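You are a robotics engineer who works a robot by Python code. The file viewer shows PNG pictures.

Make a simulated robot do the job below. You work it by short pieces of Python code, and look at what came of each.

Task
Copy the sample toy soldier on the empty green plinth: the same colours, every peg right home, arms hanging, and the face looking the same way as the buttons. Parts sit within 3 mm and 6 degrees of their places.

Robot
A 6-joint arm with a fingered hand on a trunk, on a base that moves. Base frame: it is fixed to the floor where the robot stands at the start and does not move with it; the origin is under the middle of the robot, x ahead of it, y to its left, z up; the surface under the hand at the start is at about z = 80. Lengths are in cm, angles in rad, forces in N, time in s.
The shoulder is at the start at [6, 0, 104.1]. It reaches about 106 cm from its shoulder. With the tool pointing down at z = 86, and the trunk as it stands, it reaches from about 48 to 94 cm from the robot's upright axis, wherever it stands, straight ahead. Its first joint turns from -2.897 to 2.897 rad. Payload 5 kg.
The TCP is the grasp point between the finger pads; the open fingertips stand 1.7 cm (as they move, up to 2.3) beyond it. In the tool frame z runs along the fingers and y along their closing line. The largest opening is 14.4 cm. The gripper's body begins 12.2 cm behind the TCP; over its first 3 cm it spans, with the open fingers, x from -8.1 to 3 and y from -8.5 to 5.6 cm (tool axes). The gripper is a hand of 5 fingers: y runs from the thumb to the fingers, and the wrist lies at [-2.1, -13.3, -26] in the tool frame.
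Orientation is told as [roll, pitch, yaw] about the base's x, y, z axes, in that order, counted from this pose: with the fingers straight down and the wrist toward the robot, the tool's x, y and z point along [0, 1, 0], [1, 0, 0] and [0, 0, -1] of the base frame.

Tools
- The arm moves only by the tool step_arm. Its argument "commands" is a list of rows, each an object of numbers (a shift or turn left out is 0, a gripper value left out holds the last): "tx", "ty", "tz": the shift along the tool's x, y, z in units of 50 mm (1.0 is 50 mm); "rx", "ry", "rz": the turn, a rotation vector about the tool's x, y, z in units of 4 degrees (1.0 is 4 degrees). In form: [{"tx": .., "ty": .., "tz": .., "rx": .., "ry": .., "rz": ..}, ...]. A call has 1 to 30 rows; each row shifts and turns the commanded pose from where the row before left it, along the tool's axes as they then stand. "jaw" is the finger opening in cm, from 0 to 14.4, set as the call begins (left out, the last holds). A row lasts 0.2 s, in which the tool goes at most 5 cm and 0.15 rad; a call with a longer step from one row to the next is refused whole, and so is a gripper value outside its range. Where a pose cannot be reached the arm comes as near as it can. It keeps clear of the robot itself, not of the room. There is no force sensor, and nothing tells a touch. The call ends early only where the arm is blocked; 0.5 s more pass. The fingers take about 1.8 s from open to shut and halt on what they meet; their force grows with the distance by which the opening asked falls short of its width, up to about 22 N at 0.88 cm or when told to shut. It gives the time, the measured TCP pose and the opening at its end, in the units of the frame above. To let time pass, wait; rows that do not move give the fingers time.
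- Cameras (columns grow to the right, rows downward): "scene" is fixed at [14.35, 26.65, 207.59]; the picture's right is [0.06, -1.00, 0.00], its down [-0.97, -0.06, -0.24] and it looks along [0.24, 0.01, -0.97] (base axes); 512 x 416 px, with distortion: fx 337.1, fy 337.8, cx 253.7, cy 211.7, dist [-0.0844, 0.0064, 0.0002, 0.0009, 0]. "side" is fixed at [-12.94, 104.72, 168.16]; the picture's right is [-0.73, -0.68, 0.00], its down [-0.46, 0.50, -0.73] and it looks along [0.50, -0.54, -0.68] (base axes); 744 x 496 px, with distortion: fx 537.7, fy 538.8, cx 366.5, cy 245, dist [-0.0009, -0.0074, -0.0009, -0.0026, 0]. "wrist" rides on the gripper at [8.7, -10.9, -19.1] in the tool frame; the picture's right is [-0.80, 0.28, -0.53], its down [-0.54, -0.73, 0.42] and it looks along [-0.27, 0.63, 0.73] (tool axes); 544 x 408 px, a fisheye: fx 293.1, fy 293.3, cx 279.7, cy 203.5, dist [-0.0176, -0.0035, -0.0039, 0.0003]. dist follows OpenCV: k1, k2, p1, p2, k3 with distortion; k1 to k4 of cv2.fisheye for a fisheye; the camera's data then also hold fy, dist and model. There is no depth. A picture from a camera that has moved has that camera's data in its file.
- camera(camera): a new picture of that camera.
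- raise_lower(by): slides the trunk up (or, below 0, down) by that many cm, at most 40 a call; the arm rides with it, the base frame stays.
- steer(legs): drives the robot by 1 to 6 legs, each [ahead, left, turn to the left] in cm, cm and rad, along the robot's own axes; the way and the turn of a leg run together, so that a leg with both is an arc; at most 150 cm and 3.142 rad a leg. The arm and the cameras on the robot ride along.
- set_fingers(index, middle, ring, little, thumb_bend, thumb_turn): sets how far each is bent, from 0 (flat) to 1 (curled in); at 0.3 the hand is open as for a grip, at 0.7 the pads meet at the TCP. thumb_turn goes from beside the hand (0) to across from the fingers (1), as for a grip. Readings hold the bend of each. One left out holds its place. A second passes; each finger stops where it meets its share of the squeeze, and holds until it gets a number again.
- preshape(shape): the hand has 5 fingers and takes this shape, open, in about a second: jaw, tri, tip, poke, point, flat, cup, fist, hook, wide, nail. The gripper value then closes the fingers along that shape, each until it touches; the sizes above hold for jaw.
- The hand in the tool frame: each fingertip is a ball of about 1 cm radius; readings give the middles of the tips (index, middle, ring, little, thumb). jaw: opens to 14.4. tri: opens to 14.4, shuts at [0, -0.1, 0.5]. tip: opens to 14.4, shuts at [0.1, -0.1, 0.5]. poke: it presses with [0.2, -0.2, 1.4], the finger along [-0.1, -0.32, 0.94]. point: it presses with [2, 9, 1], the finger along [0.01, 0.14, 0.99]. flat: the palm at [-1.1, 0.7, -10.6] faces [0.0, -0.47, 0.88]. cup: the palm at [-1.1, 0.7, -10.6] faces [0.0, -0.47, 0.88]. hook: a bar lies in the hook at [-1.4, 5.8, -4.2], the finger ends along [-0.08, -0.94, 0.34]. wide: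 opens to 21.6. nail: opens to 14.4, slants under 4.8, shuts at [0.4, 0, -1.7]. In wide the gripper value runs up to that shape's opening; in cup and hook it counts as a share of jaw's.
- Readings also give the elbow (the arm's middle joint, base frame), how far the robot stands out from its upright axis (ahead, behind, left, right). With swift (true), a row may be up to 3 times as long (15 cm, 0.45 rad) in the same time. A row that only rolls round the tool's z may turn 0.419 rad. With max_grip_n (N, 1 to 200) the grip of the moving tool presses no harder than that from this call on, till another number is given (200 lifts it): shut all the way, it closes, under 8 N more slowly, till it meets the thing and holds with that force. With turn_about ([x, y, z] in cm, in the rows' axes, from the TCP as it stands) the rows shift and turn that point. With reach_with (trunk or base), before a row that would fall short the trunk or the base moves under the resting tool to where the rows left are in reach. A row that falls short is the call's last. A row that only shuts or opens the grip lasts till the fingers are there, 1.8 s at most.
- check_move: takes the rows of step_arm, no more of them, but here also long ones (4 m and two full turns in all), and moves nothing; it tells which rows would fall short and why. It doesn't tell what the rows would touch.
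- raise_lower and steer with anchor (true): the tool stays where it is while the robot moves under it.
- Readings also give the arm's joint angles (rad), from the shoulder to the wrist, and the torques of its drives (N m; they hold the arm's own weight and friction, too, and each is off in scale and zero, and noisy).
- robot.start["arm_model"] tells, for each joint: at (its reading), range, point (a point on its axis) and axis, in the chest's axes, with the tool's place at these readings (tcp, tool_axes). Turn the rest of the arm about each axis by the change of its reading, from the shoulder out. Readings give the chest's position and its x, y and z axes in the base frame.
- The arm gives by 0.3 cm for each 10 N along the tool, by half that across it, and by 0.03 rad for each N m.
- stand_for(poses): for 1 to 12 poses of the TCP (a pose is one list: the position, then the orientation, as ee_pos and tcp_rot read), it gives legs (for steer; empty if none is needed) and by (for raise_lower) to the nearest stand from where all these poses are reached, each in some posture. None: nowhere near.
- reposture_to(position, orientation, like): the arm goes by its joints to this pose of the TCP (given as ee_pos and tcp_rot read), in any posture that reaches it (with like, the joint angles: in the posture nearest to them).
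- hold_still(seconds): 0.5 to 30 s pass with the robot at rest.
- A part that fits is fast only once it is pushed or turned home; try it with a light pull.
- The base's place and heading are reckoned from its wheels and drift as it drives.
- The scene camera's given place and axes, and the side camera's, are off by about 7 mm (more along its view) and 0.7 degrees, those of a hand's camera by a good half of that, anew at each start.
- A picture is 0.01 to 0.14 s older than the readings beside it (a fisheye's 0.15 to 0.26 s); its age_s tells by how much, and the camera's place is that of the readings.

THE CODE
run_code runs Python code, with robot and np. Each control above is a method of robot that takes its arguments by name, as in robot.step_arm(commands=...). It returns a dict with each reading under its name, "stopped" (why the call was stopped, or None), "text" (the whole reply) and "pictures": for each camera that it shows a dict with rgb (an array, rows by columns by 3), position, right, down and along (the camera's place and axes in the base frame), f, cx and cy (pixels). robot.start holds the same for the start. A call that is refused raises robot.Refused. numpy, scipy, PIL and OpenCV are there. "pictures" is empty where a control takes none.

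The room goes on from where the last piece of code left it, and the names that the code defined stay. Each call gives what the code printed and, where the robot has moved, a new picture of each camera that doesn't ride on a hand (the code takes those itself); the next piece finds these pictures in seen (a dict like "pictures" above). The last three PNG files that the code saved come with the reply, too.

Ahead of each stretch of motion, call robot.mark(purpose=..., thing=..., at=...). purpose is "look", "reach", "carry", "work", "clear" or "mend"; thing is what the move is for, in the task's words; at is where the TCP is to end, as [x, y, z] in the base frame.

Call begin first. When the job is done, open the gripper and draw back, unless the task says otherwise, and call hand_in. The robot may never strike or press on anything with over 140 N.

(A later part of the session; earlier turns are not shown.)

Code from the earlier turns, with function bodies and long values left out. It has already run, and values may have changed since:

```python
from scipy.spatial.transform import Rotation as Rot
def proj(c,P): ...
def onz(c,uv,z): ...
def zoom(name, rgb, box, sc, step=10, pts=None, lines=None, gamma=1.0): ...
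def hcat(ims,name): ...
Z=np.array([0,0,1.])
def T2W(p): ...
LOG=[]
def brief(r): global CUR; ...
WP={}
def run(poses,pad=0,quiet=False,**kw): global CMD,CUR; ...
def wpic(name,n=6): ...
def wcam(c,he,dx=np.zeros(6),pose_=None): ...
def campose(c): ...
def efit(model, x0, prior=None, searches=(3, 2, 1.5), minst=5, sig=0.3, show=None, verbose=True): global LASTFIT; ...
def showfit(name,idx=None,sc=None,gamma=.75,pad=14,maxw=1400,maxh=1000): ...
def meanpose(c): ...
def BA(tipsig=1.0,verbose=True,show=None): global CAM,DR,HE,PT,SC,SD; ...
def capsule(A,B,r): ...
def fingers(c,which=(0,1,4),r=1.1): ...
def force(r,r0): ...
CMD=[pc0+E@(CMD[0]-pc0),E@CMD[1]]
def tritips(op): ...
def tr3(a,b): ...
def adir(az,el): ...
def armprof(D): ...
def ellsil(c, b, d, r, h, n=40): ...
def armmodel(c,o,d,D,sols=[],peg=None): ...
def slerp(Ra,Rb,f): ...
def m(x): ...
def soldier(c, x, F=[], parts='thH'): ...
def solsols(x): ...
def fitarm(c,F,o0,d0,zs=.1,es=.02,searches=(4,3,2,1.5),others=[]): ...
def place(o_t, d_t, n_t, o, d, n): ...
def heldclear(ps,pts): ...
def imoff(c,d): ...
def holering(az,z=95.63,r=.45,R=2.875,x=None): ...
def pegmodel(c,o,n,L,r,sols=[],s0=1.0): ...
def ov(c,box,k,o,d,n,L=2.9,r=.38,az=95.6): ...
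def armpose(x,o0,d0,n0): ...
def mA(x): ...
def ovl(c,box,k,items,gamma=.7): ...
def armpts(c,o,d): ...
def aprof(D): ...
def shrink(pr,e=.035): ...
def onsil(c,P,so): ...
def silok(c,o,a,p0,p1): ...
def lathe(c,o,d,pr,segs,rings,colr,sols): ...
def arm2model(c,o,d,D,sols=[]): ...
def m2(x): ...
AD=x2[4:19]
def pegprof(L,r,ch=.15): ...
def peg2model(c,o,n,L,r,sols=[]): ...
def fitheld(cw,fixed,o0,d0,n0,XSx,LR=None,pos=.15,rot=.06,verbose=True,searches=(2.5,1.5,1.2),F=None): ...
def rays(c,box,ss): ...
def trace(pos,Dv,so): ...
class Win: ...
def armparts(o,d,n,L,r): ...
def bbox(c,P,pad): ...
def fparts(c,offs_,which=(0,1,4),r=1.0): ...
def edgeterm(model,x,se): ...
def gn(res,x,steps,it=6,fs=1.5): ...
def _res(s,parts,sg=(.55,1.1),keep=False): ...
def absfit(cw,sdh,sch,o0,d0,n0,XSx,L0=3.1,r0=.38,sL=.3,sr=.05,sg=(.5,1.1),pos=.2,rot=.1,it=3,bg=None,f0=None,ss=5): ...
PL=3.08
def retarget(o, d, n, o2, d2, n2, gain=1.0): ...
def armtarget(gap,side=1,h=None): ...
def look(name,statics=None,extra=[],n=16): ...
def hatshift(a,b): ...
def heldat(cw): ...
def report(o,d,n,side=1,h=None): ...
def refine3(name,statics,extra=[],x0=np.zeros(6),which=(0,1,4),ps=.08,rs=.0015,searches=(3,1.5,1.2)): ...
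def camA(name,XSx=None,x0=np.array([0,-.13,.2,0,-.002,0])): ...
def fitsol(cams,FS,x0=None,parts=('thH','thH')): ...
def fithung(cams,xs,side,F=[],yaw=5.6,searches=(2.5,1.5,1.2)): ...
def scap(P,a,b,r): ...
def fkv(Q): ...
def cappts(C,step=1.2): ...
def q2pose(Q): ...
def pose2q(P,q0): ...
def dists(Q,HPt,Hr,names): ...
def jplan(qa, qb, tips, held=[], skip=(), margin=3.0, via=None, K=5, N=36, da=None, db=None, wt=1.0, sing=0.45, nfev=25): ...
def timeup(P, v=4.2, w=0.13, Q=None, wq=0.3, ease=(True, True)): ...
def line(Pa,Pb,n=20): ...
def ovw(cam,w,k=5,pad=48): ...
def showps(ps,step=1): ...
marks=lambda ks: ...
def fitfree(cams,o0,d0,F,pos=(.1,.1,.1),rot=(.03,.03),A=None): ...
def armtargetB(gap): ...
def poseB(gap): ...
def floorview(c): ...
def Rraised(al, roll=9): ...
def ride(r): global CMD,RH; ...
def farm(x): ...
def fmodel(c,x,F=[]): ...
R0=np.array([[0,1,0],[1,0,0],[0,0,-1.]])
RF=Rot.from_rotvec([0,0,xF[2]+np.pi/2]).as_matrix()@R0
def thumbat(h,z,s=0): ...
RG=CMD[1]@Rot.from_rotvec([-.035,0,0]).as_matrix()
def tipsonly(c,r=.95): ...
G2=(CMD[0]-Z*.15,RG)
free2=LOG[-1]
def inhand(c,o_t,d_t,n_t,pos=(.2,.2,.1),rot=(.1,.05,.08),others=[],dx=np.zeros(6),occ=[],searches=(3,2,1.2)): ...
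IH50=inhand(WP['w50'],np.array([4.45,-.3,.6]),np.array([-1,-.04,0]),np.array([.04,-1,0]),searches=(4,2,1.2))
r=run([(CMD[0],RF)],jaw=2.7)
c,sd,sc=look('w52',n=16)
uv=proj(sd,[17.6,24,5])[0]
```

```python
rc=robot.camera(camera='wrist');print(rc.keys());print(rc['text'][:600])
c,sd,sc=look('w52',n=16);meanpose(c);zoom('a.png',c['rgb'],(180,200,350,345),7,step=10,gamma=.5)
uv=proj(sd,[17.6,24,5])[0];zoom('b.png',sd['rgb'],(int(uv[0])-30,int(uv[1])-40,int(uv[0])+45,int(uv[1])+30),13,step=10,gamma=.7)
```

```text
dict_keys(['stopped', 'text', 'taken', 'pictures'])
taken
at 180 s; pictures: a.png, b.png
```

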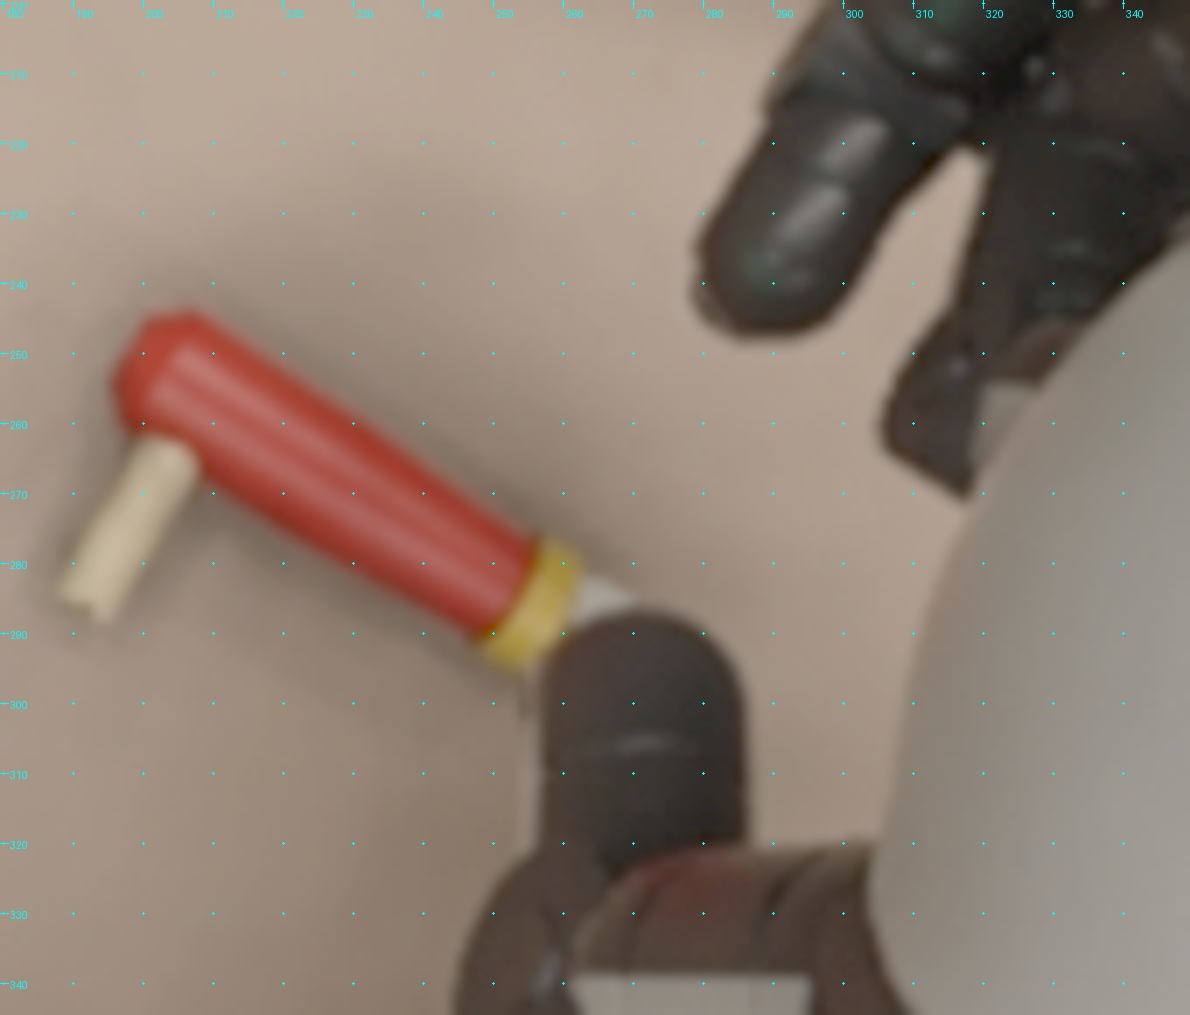

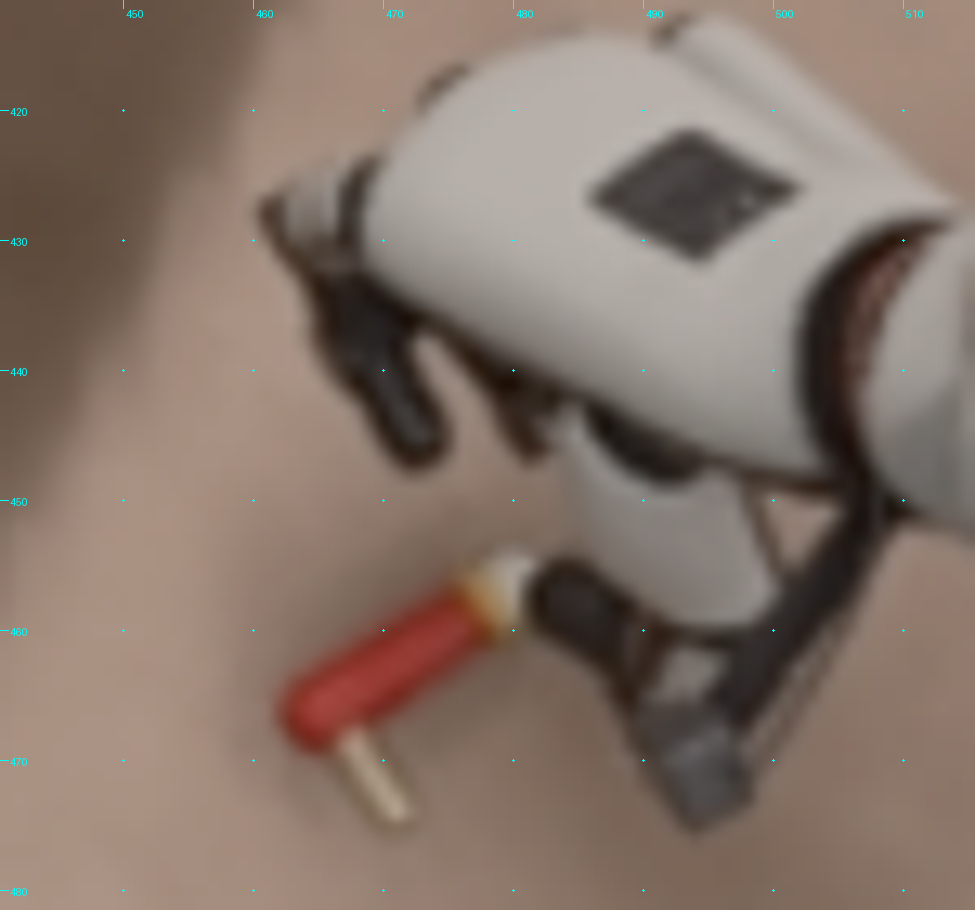

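```python
c=WP['w52'];c['tips']=np.array([[.3,2.3,-.9],[-1.3,-.6,-6.6],[-3.5,-1,-8],[-5.2,-1.2,-8.8],[.3,-2.3,-.9]])
def tipsonly(c,r=.95):
    p,R=c['tp'],c['tR'];return [capsule(p+R@c['tips'][i],p+R@(c['tips'][i]+b),r) for i,b in((0,[0,2.2,-1.2]),(4,[0,-2.6,-1.0]))]
cw=wcam(c,HE);o_=onz(cw,(207,257),.9);b_=onz(cw,(263,290),.85)
xW,s=efit(lambda x:fmodel(wcam(c,HE,np.r_[0,0,x[4],0,0,0]),x,tipsonly(cw)),np.r_[o_[:2],np.arctan2(*(b_-o_)[[1,0]]),0,0],prior=lambda x:np.r_[(x[3]-.02)/.06,x[4]/.08],searches=(3,2,1.2));print('yaw',np.degrees(xW[2])+90,'peg elev',np.degrees(xW[3]));showfit('a.png',sc=12,pad=8)
cw=wcam(c,HE,np.r_[0,0,xW[4],0,0,0]);o,d,n=farm(xW);gp=o+d*4.3;gt=cw['tR'].T@(gp-cw['tp']);print('grip point in tool',gt.round(2),'d',(cw['tR'].T@d).round(3),'TCP z',cw['tp'][2])
dyaw=np.arctan2(*(cw['tR'].T@-d)[[1,0]]);RN=CMD[1]@Rot.from_rotvec([0,0,dyaw]).as_matrix();print(dyaw)
sh_=gp-RN[:,0]*.3-cw['tp'];sh_[2]=0
r=run([(CMD[0]+sh_*.6-Z*1.0,slerp(CMD[1],RN,.6)),(CMD[0]+sh_-Z*2.3,RN),(CMD[0]+sh_-Z*3.0,RN)]);free=LOG[-1]
c,sd,sc=look('w53',n=8);meanpose(c);zoom('b.png',c['rgb'],(180,200,350,345),7,step=10,gamma=.5,pts=proj(wcam(c,HE),[wcam(c,HE)['tp']+wcam(c,HE)['tR']@t for t in c['tips'][[0,4]]]))
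```

```text
n 128 med|r| px 0.21 x [17.134 27.56  -1.832 -0.041  0.028] sd [0.036 0.036 0.005 0.038 0.086]
yaw -14.960036796321347 peg elev -2.376414598645516
grip point in tool [ 0.11 -0.17  4.05] d [-0.999 -0.033  0.011] TCP z 4.895091422050236
0.032632610747811104
t 181.3 stop None pos [16.02, 22.97, 1.97] T [-28.63 -43.58   1.97] rot [-0.002, -0.004, -0.258] open 2.67
  q [1.025, 1.312, 0.0, 1.485, 1.782, 0.525, -2.728] tau [0.78, -33.57, 0.05, -7.93, 0.54, 2.03, 0.21] chest [-31.25, 69.14, 60.03]
  bend [0.72, 0.93, 0.95, 0.96, 0.48, 1.0] tips [[0.4, 2.4, -1.57], [-1.42, -0.58, -6.76], [-3.51, -1.02, -7.84], [-5.2, -1.14, -8.76], [0.31, -2.5, -1.83]]
  rows 3 meas-cmd T [-0.14 -0.11 -0.68] rot [-0.0036 -0.0026  0.0079]
at 181 s; pictures: scene, side, a.png, b.png
```

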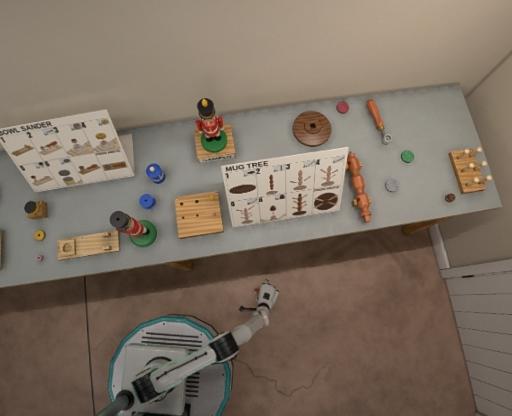

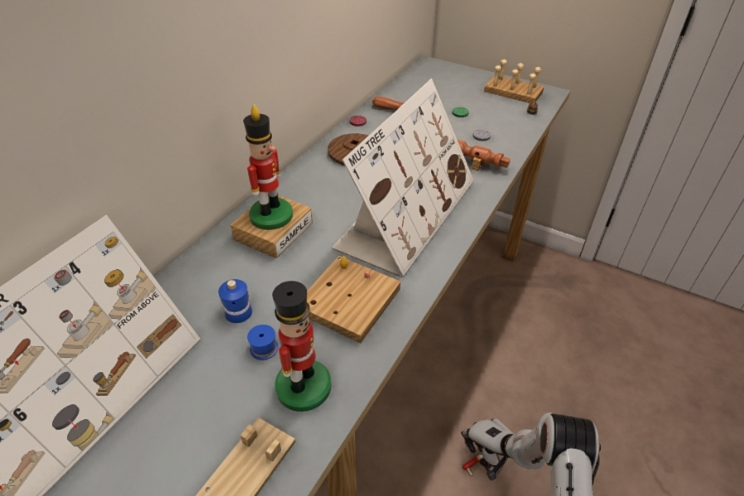

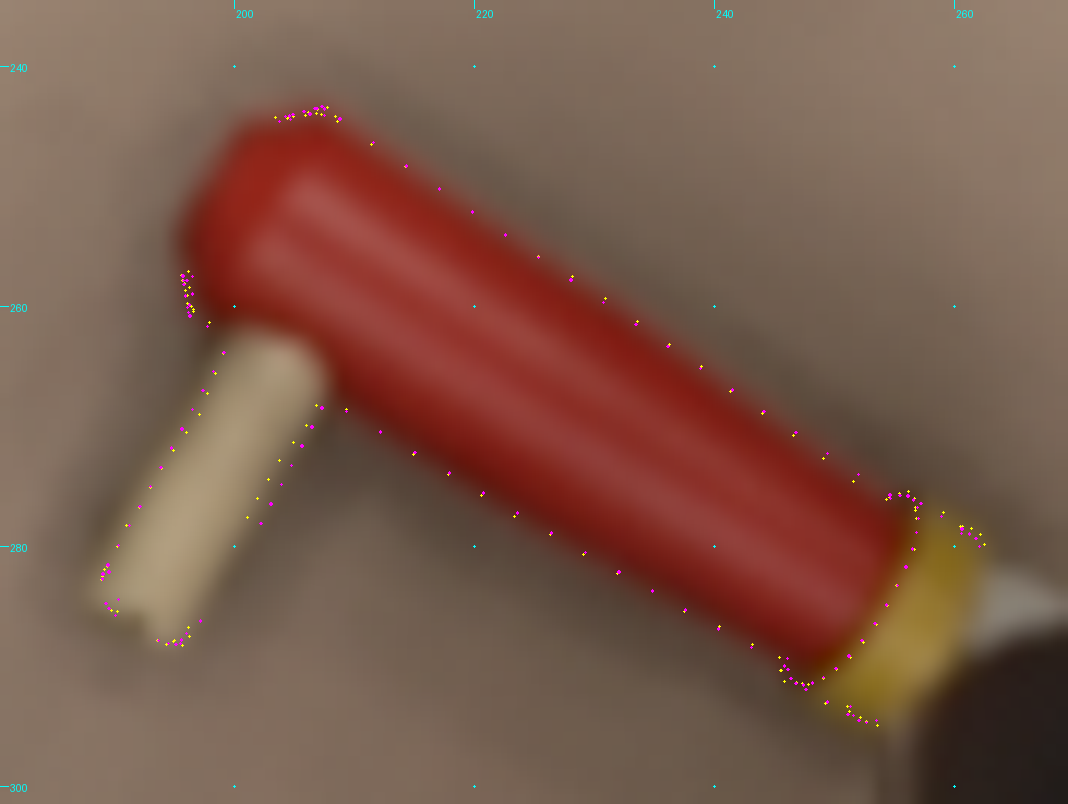

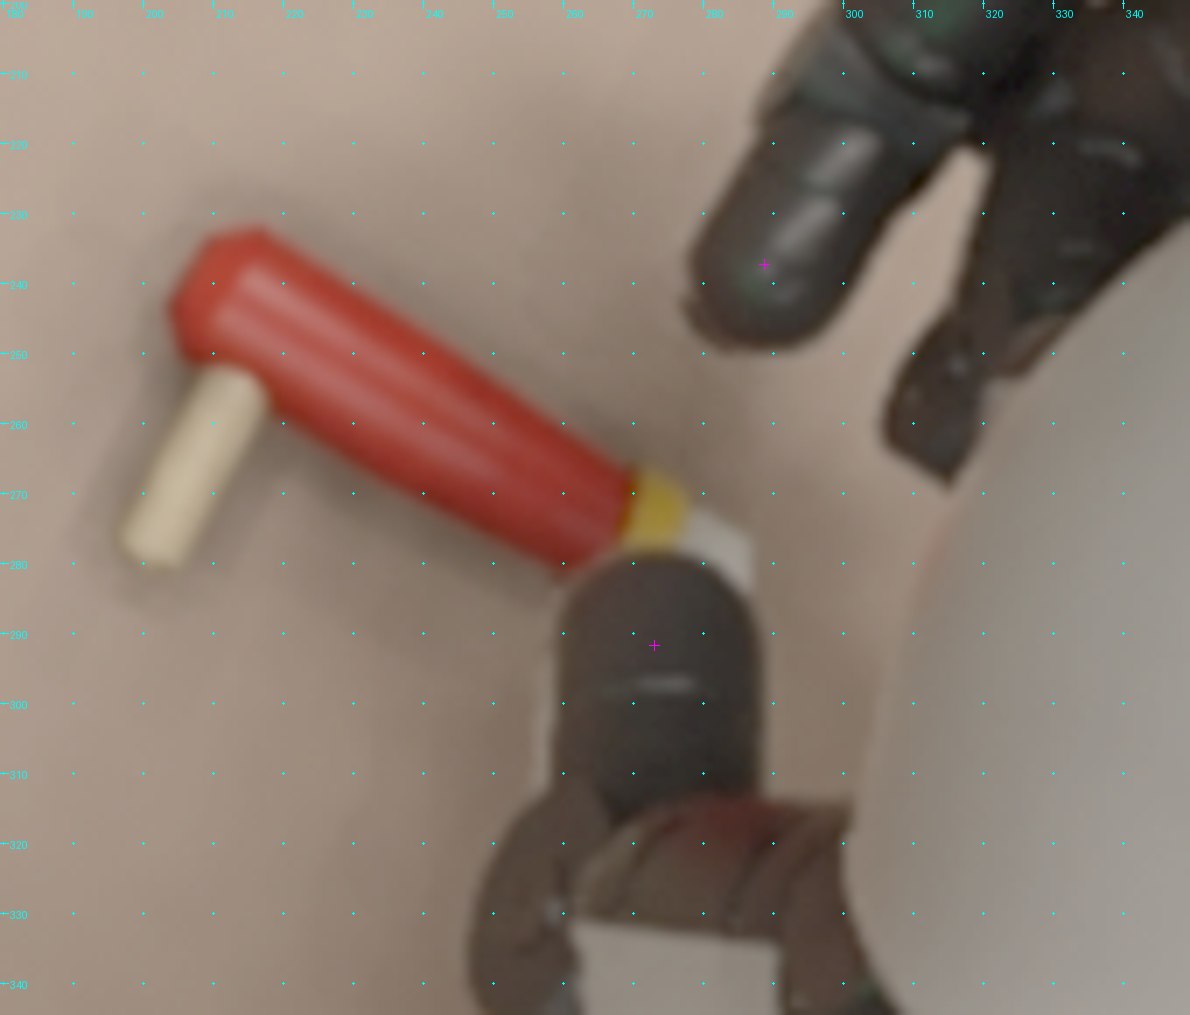

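```python
def floorfit(c,x0,dz=0.03):
    cw=wcam(c,HE)
    x,s=efit(lambda x:fmodel(wcam(c,HE,np.r_[0,0,x[4],0,0,0]),x,tipsonly(cw)),np.r_[x0[:4],dz],prior=lambda x:np.r_[(x[3]+.0)/.05,(x[4]-dz)/.06],searches=(4,2,1.2))
    cw=wcam(c,HE,np.r_[0,0,x[4],0,0,0]);o,d,n=farm(x);gt=cw['tR'].T@(o+d*4.3-cw['tp']);print('grip point in tool',gt.round(2),'d',(cw['tR'].T@d).round(3),'TCP z %.2f'%cw['tp'][2],'elev %.1f'%np.degrees(x[3]));return x,cw,gt
xW,cw,gt=floorfit(c,xW)
sh_=cw['tR']@np.array([gt[0]-.35,gt[1]+.05,0]);sh_[2]=0;print(sh_)
C1=CMD[0]+sh_
r=run([(C1-Z*z,RN) for z in(.8,1.6,2.1,2.4)]);force(LOG[-1],free)
c,sd,sc=look('w54',n=4);meanpose(c);xW,cw,gt=floorfit(c,xW);showfit('a.png',sc=11,pad=22,gamma=.55)
```

```text
n 132 med|r| px 0.23 x [17.12  27.472 -1.832 -0.015  0.155] sd [0.045 0.041 0.005 0.03  0.1  ]
grip point in tool [ 0.32 -0.06  1.26] d [-1.    -0.001  0.014] TCP z 2.11 elev -0.9
[-0.01543422 -0.02969155  0.        ]
t 182.4 stop None pos [15.97, 22.81, -0.4] T [-28.72 -43.72  -0.4 ] rot [-0.004, -0.004, -0.258] open 2.67
  q [1.025, 1.377, 0.0, 1.428, 1.796, 0.529, -2.747] tau [0.75, -33.25, 0.09, -7.75, 0.6, 2.03, 0.15] chest [-31.25, 69.15, 60.04]
  bend [0.72, 0.93, 0.95, 0.96, 0.48, 1.0] tips [[0.4, 2.4, -1.57], [-1.42, -0.58, -6.76], [-3.51, -1.02, -7.84], [-5.2, -1.14, -8.76], [0.31, -2.5, -1.83]]
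  rows 4 meas-cmd T [-0.2  -0.23 -0.65] rot [-0.0054 -0.0017  0.0079]
  dtau [-0.03  0.32  0.18  0.06  0.   -0.06] push T [ 0.6 -0.7 -1.4]
n 162 med|r| px 0.22 x [17.118 27.423 -1.843 -0.015 -0.085] sd [0.035 0.035 0.004 0.022 0.066]
grip point in tool [ 0.36 -0.07 -1.38] d [-1.    -0.013  0.015] TCP z -0.53 elev -0.9
at 182 s; pictures: scene, side, a.png
```

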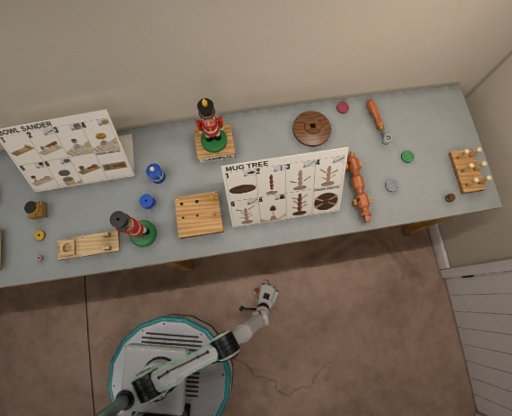

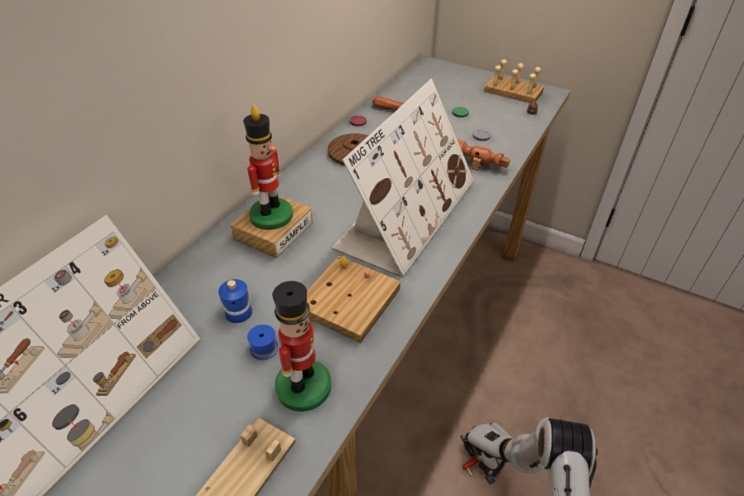

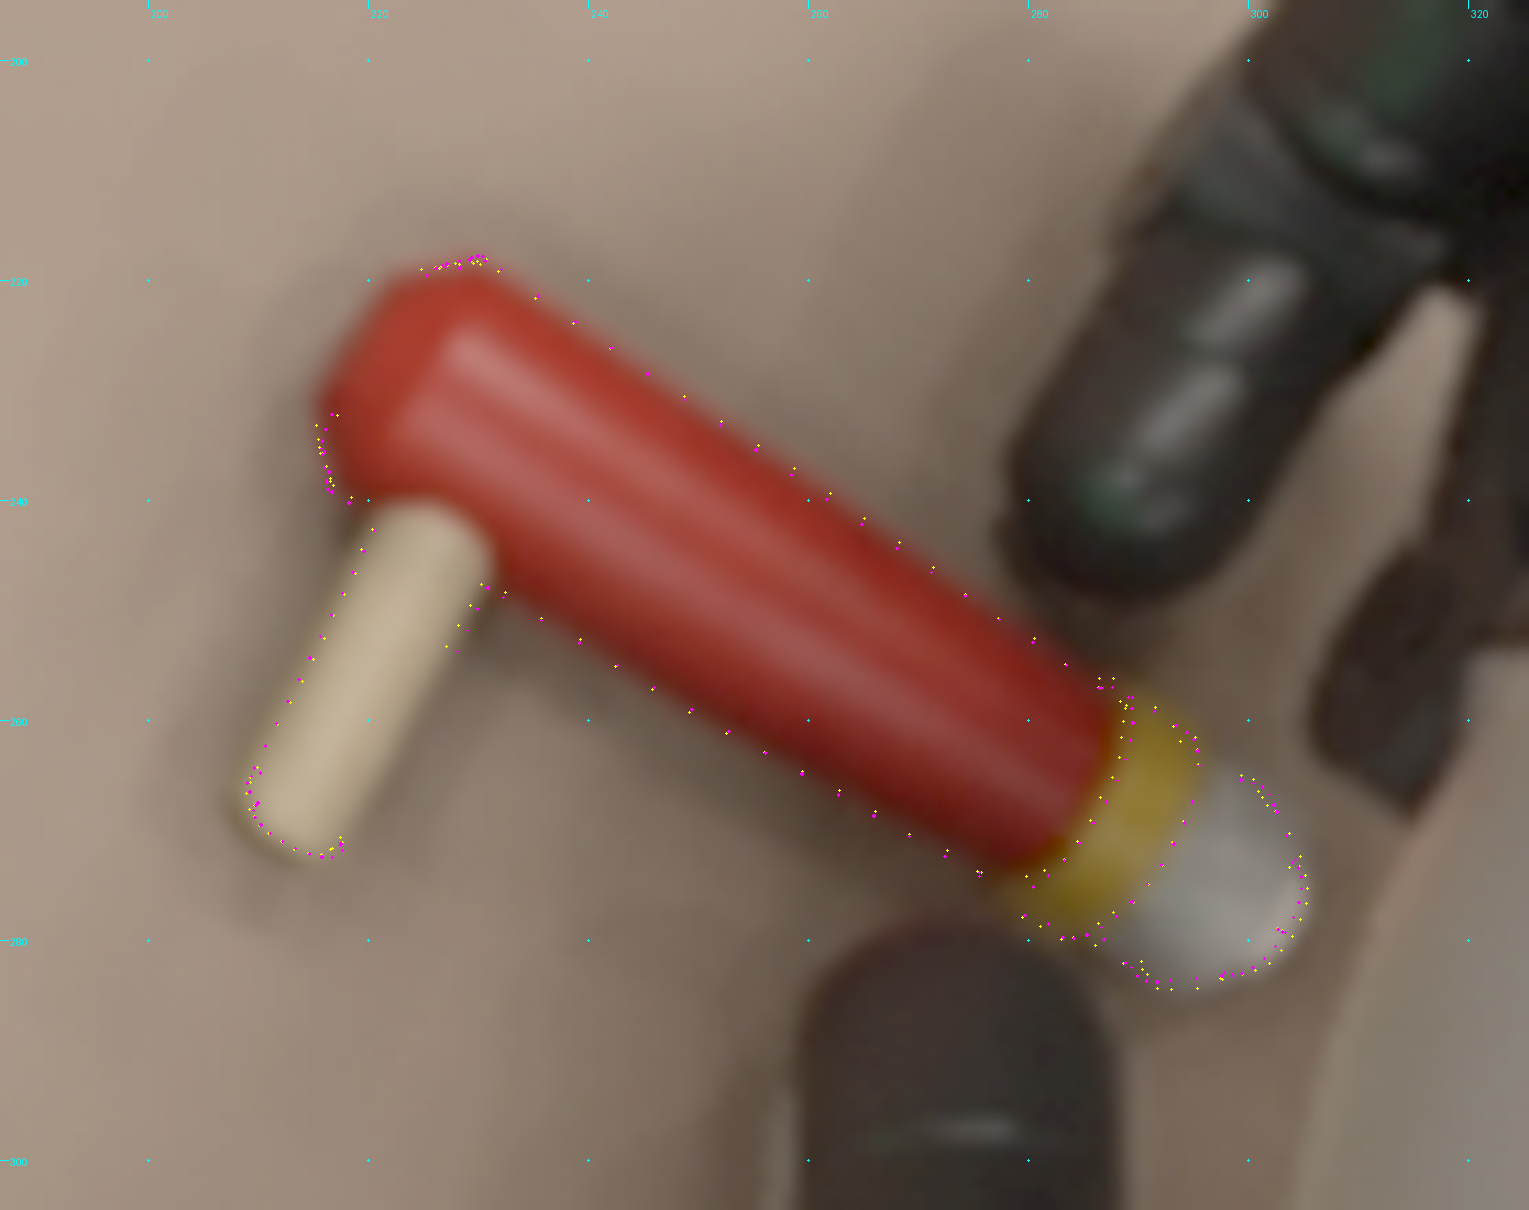

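```python
free2=LOG[-1]
r=run([(CMD[0]-Z*.27,RN)],quiet=True);force(LOG[-1],free);print(r['fingertips'])
r=run([tuple(CMD)],jaw=0,max_grip_n=5);force(LOG[-1],free)
c,sd,sc=look('w55',n=4);meanpose(c)
cw_=wcam(c,HE);IH55=inhand(c,np.array([4.62,0,-1.55]),np.array([-1,-.013,.015]),np.array([.013,-1,0]),searches=(4,2,1.2));showfit('a.png',sc=11,pad=22,gamma=.55)
```

```text
rows 1 meas-cmd T [-0.12 -0.24 -0.61] rot [-0.0068 -0.0043  0.0069]
  dtau [ 0.37  2.54  0.54 -0.03 -0.46 -0.15] push T [ 0.7 -1.6 -5.6]
[[0.43, 2.33, -1.63], [-1.42, -0.58, -6.76], [-3.51, -1.02, -7.84], [-5.2, -1.14, -8.76], [0.31, -2.5, -1.83]]
t 183.8 stop None pos [16.11, 22.94, -0.57] T [-28.55 -43.63  -0.57] rot [-0.004, -0.007, -0.261] open 1.8
  q [1.025, 1.381, 0.0, 1.422, 1.798, 0.531, -2.747] tau [1.35, -29.74, 0.12, -6.59, 0.17, 1.13, 0.14] chest [-31.25, 69.15, 60.04]
  bend [0.73, 0.93, 0.95, 0.96, 0.52, 1.0] tips [[0.39, 1.74, -1.57], [-1.3, -0.64, -6.74], [-3.51, -1.02, -7.84], [-5.2, -1.14, -8.76], [0.32, -1.94, -1.83]]
  rows 1 meas-cmd T [-0.04 -0.14 -0.55] rot [-0.0068 -0.0043  0.0049]
  dtau [ 0.57  3.83  1.34 -0.37 -0.9  -0.07] push T [-1.3  0.7 -4.8]
n 144 med|r| px 0.23 x [ 0.076 -0.133  0.144  0.012 -0.052  0.001] sd [0.032 0.052 0.093 0.026 0.012 0.005]
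in hand: o [ 4.696 -0.133 -1.406] d [-0.999 -0.014 -0.037] n [ 0.015 -1.    -0.011] tip [ 4.742 -3.212 -1.441] at thumb [ 0.299 -0.196 -1.57 ]
at 184 s; pictures: scene, side, a.png
```

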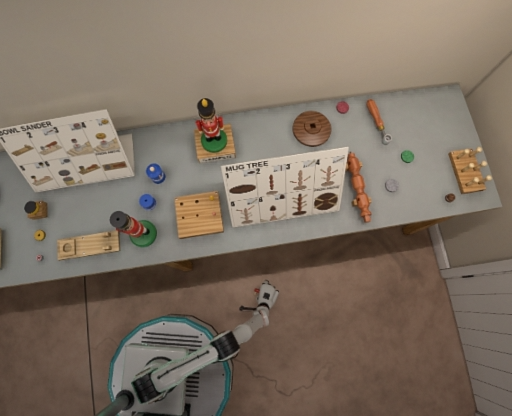

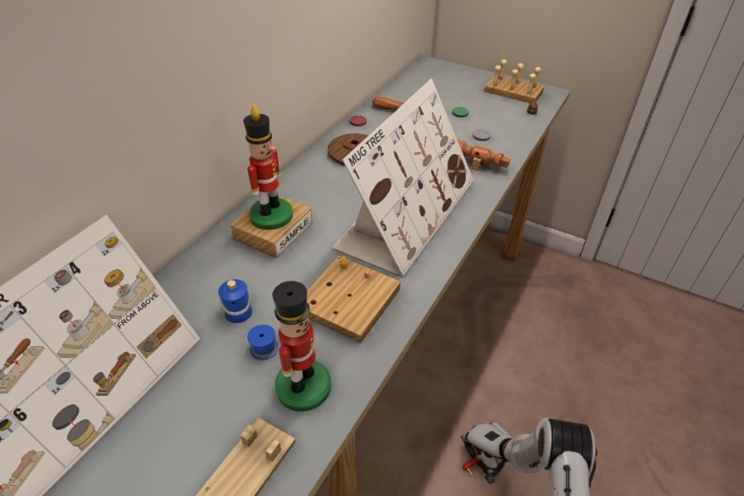

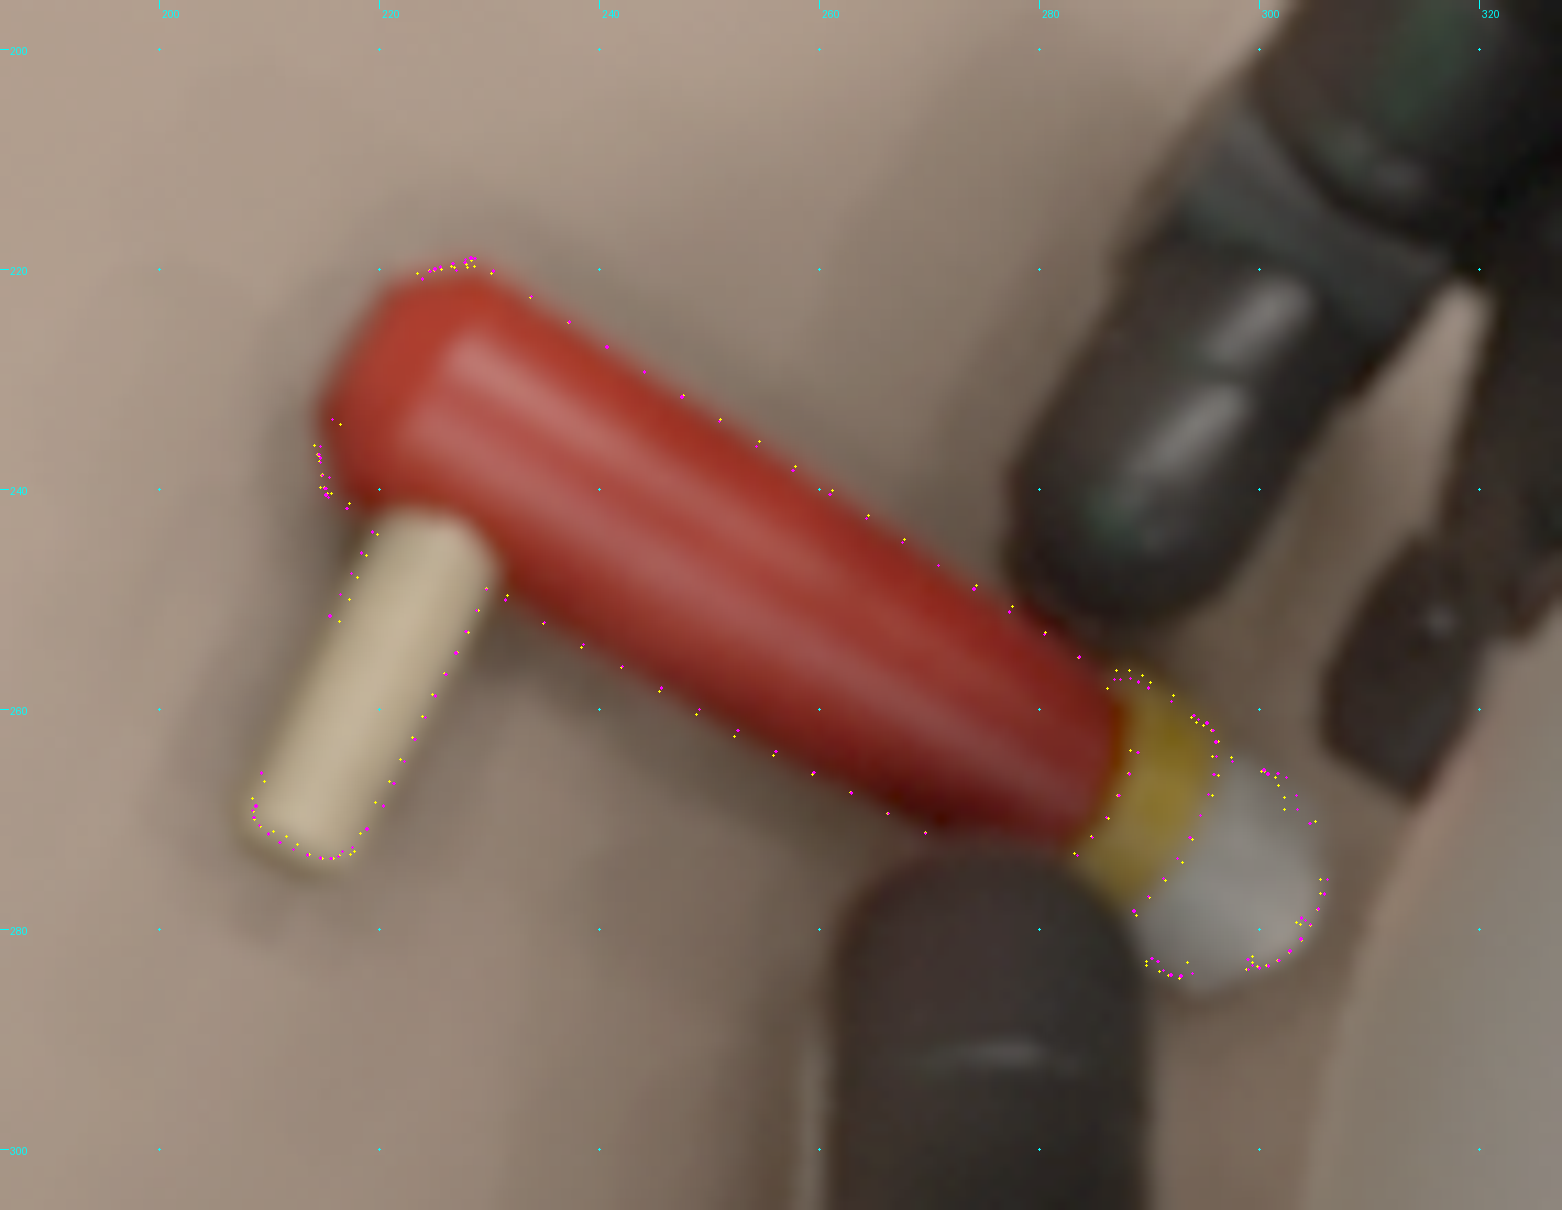

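```python
c=wpic('w55b',4)
robot.mark(purpose='carry',thing='second arm',at=[float(x) for x in T2W([-3.9,-4,94.3]).round(1)])
r=run([(CMD[0]+Z*z,RN) for z in(.3,.8,1.6,2.4,3.2)])
c,sd,sc=look('w56',n=16);meanpose(c)
hcat([zoom(None,WP[k]['rgb'],(195,200,325,310),5,step=20,gamma=.55) for k in('w55b','w56')],'a.png')
uv=proj(sd,[17.6,24,3])[0];zoom('b.png',sd['rgb'],(int(uv[0])-25,int(uv[1])-25,int(uv[0])+35,int(uv[1])+30),15,step=10,gamma=.7)
```

```text
t 185.3 stop None pos [16.11, 23.05, 2.56] T [-28.53 -43.52   2.56] rot [-0.004, -0.003, -0.261] open 0.44
  q [1.023, 1.297, 0.0, 1.499, 1.785, 0.524, -2.73] tau [0.55, -32.54, -0.06, -8.39, 0.5, 1.87, 0.21] chest [-31.25, 69.15, 60.03]
  bend [0.74, 0.93, 0.95, 0.97, 0.55, 1.0] tips [[0.51, 1.18, -1.54], [-1.16, -0.57, -6.75], [-3.56, -1.02, -7.92], [-5.24, -1.25, -8.82], [0.23, -1.31, -1.85]]
  rows 5 meas-cmd T [-0.01 -0.03 -0.62] rot [-0.0049 -0.0008  0.0049]
at 185 s; pictures: scene, side, a.png, b.png
```

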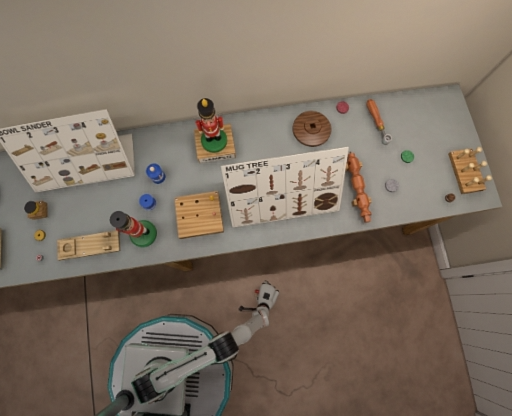

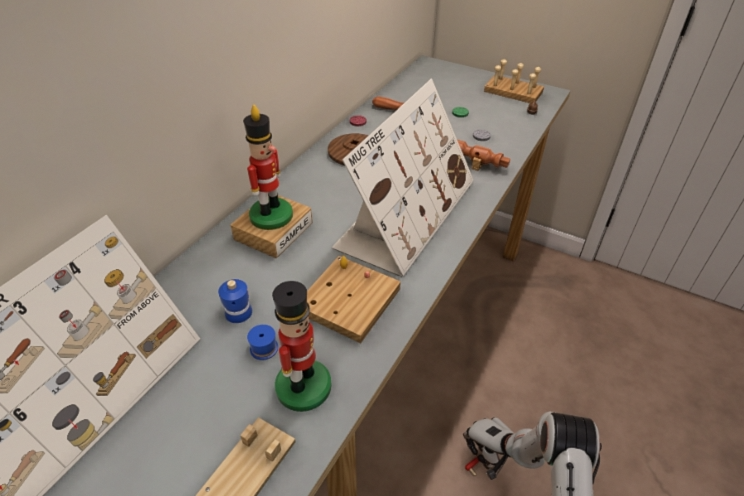

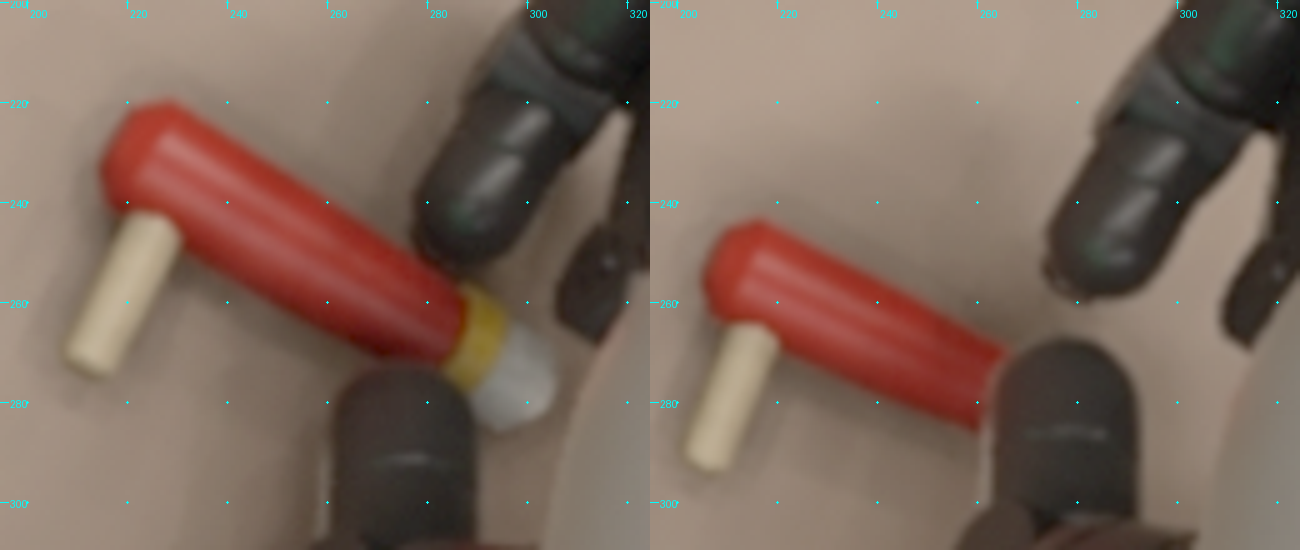

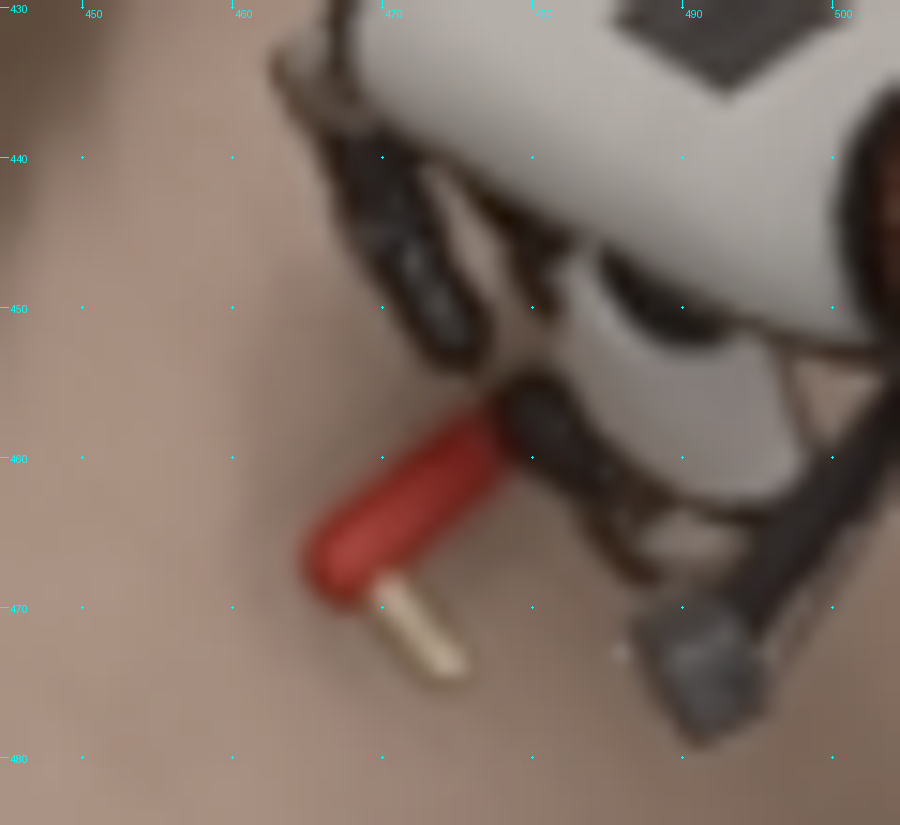

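```python
c=WP['w56'];cw=wcam(c,HE);o_=onz(cw,(217,257),.9)
xW,cw,gt=floorfit(c,np.r_[o_[:2],xW[2]+.14,0],dz=0.03)
o,d,n=farm(xW);RN=Rot.from_rotvec([0,0,xW[2]+np.pi/2-.006]).as_matrix()@R0@Rot.from_rotvec([-.06,0,0]).as_matrix()
gp=o+d*4.25;tgt=gp-RN@np.array([.35,-.05,-1.5]);sh_=tgt-cw['tp'];print(sh_);sh_[2]=0
robot.mark(purpose='mend',thing='second arm (pick it up from the floor)',at=[float(x) for x in tgt.round(1)])
C1=CMD[0]+sh_
r=run([(CMD[0]+sh_*.5-Z*.1,slerp(CMD[1],RN,.5)),(C1-Z*.4,RN),(C1-Z*.9,RN)],jaw=2.8,max_grip_n=200);free=LOG[-1]
c,sd,sc=look('w57',n=4);meanpose(c);xW,cw,gt=floorfit(c,xW);showfit('a.png',sc=10,pad=22,gamma=.55)
print('tips z',[(cw['tp']+cw['tR']@t)[2].round(2) for t in cw['tips'][[0,4]]])
```

```text
n 99 med|r| px 0.24 x [16.504 27.149 -1.734 -0.033  0.075] sd [0.046 0.042 0.007 0.033 0.121]
grip point in tool [-0.21 -0.2   1.72] d [-0.995  0.099  0.015] TCP z 2.57 elev -1.9
[-0.15997033 -0.47504226 -3.21775   ]
t 186.4 stop None pos [15.88, 22.53, 1.55] T [-28.87 -43.98   1.55] rot [-0.003, -0.062, -0.168] open 2.71
  q [1.066, 1.351, 0.0, 1.44, 1.653, 0.635, -2.772] tau [0.76, -33.04, 0.07, -7.66, 0.69, 2.19, 0.16] chest [-31.25, 69.14, 60.04]
  bend [0.71, 0.93, 0.95, 0.96, 0.48, 1.0] tips [[0.25, 2.45, -1.61], [-1.2, -0.58, -6.69], [-3.56, -1.02, -7.92], [-5.24, -1.25, -8.82], [0.34, -2.51, -1.85]]
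  rows 3 meas-cmd T [-0.09 -0.06 -0.73] rot [-0.0035 -0.0007  0.0006]
n 125 med|r| px 0.20 x [16.529 27.023 -1.73  -0.041  0.045] sd [0.038 0.029 0.005 0.026 0.064]
grip point in tool [ 0.21 -0.09  0.76] d [-1.     0.008  0.014] TCP z 1.62 elev -2.3
tips z [np.float64(3.38), np.float64(3.3)]
at 186 s; pictures: scene, side, a.png
```

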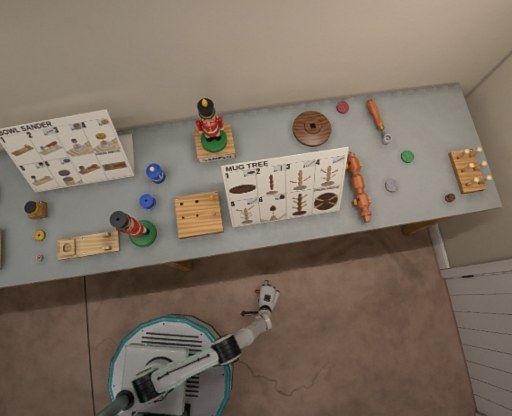

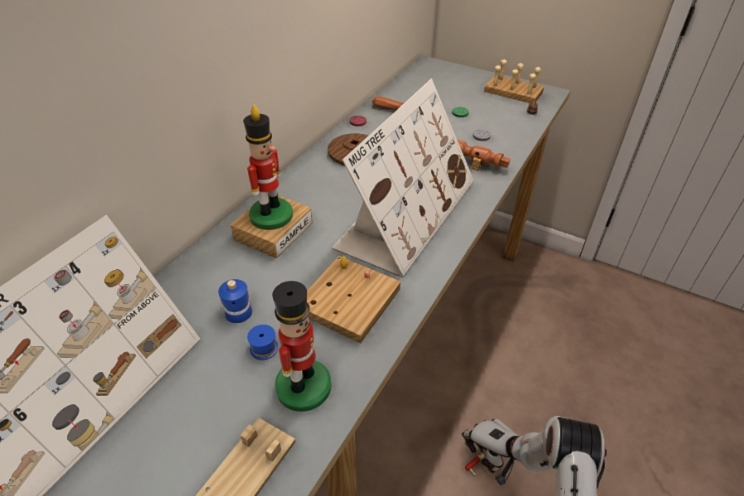

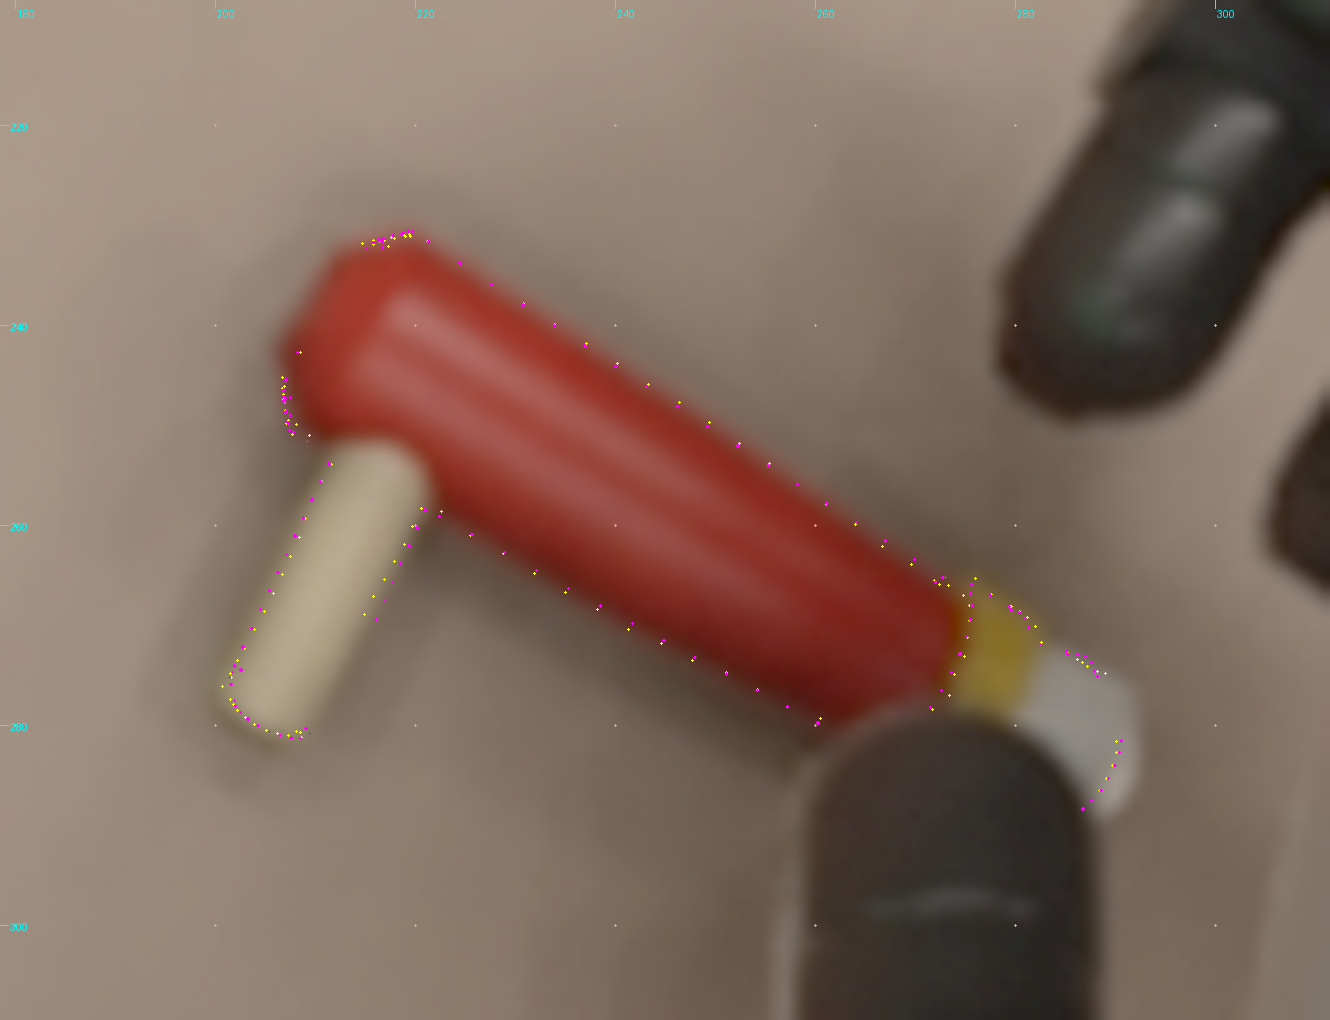

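```python
sh_=cw['tR']@np.array([-.08,.07,0]);sh_[2]=0;C1=CMD[0]+sh_
r=run([(C1-Z*z,RN) for z in(.8,1.6,2.0,2.2)]);f_=force(LOG[-1],free)
c,sd,sc=look('w58',n=4);meanpose(c);xW,cw,gt=floorfit(c,xW);showfit('a.png',sc=10,pad=22,gamma=.55)
print('tips z',[(cw['tp']+cw['tR']@t)[2].round(2) for t in cw['tips'][[0,4]]],c['ee'][0][2],campose(c)[0][2])
```

```text
t 187.5 stop None pos [15.91, 22.43, -0.46] T [-28.86 -44.08  -0.46] rot [-0.003, -0.062, -0.168] open 2.76
  q [1.068, 1.407, 0.0, 1.386, 1.656, 0.635, -2.775] tau [-0.08, -31.5, 0.03, -7.83, 0.7, 1.83, 0.09] chest [-31.26, 69.15, 60.04]
  bend [0.71, 0.93, 0.95, 0.96, 0.48, 1.0] tips [[0.25, 2.45, -1.61], [-1.2, -0.58, -6.69], [-3.56, -1.02, -7.92], [-5.24, -1.25, -8.82], [0.34, -2.51, -1.85]]
  rows 4 meas-cmd T [-0.12 -0.06 -0.54] rot [-0.0035 -0.0007  0.0006]
  dtau [-0.84  1.54 -0.17  0.01 -0.36 -0.07] push T [ 1.7 -1.7 -5.2]
n 161 med|r| px 0.24 x [16.446 27.023 -1.752 -0.019 -0.25 ] sd [0.036 0.028 0.004 0.022 0.056]
grip point in tool [ 0.33 -0.18 -1.56] d [-1.    -0.014  0.012] TCP z -0.70 elev -1.1
tips z [np.float64(1.06), np.float64(1.0)] -0.46 -0.4317125400929207
at 188 s; pictures: scene, side, a.png
```

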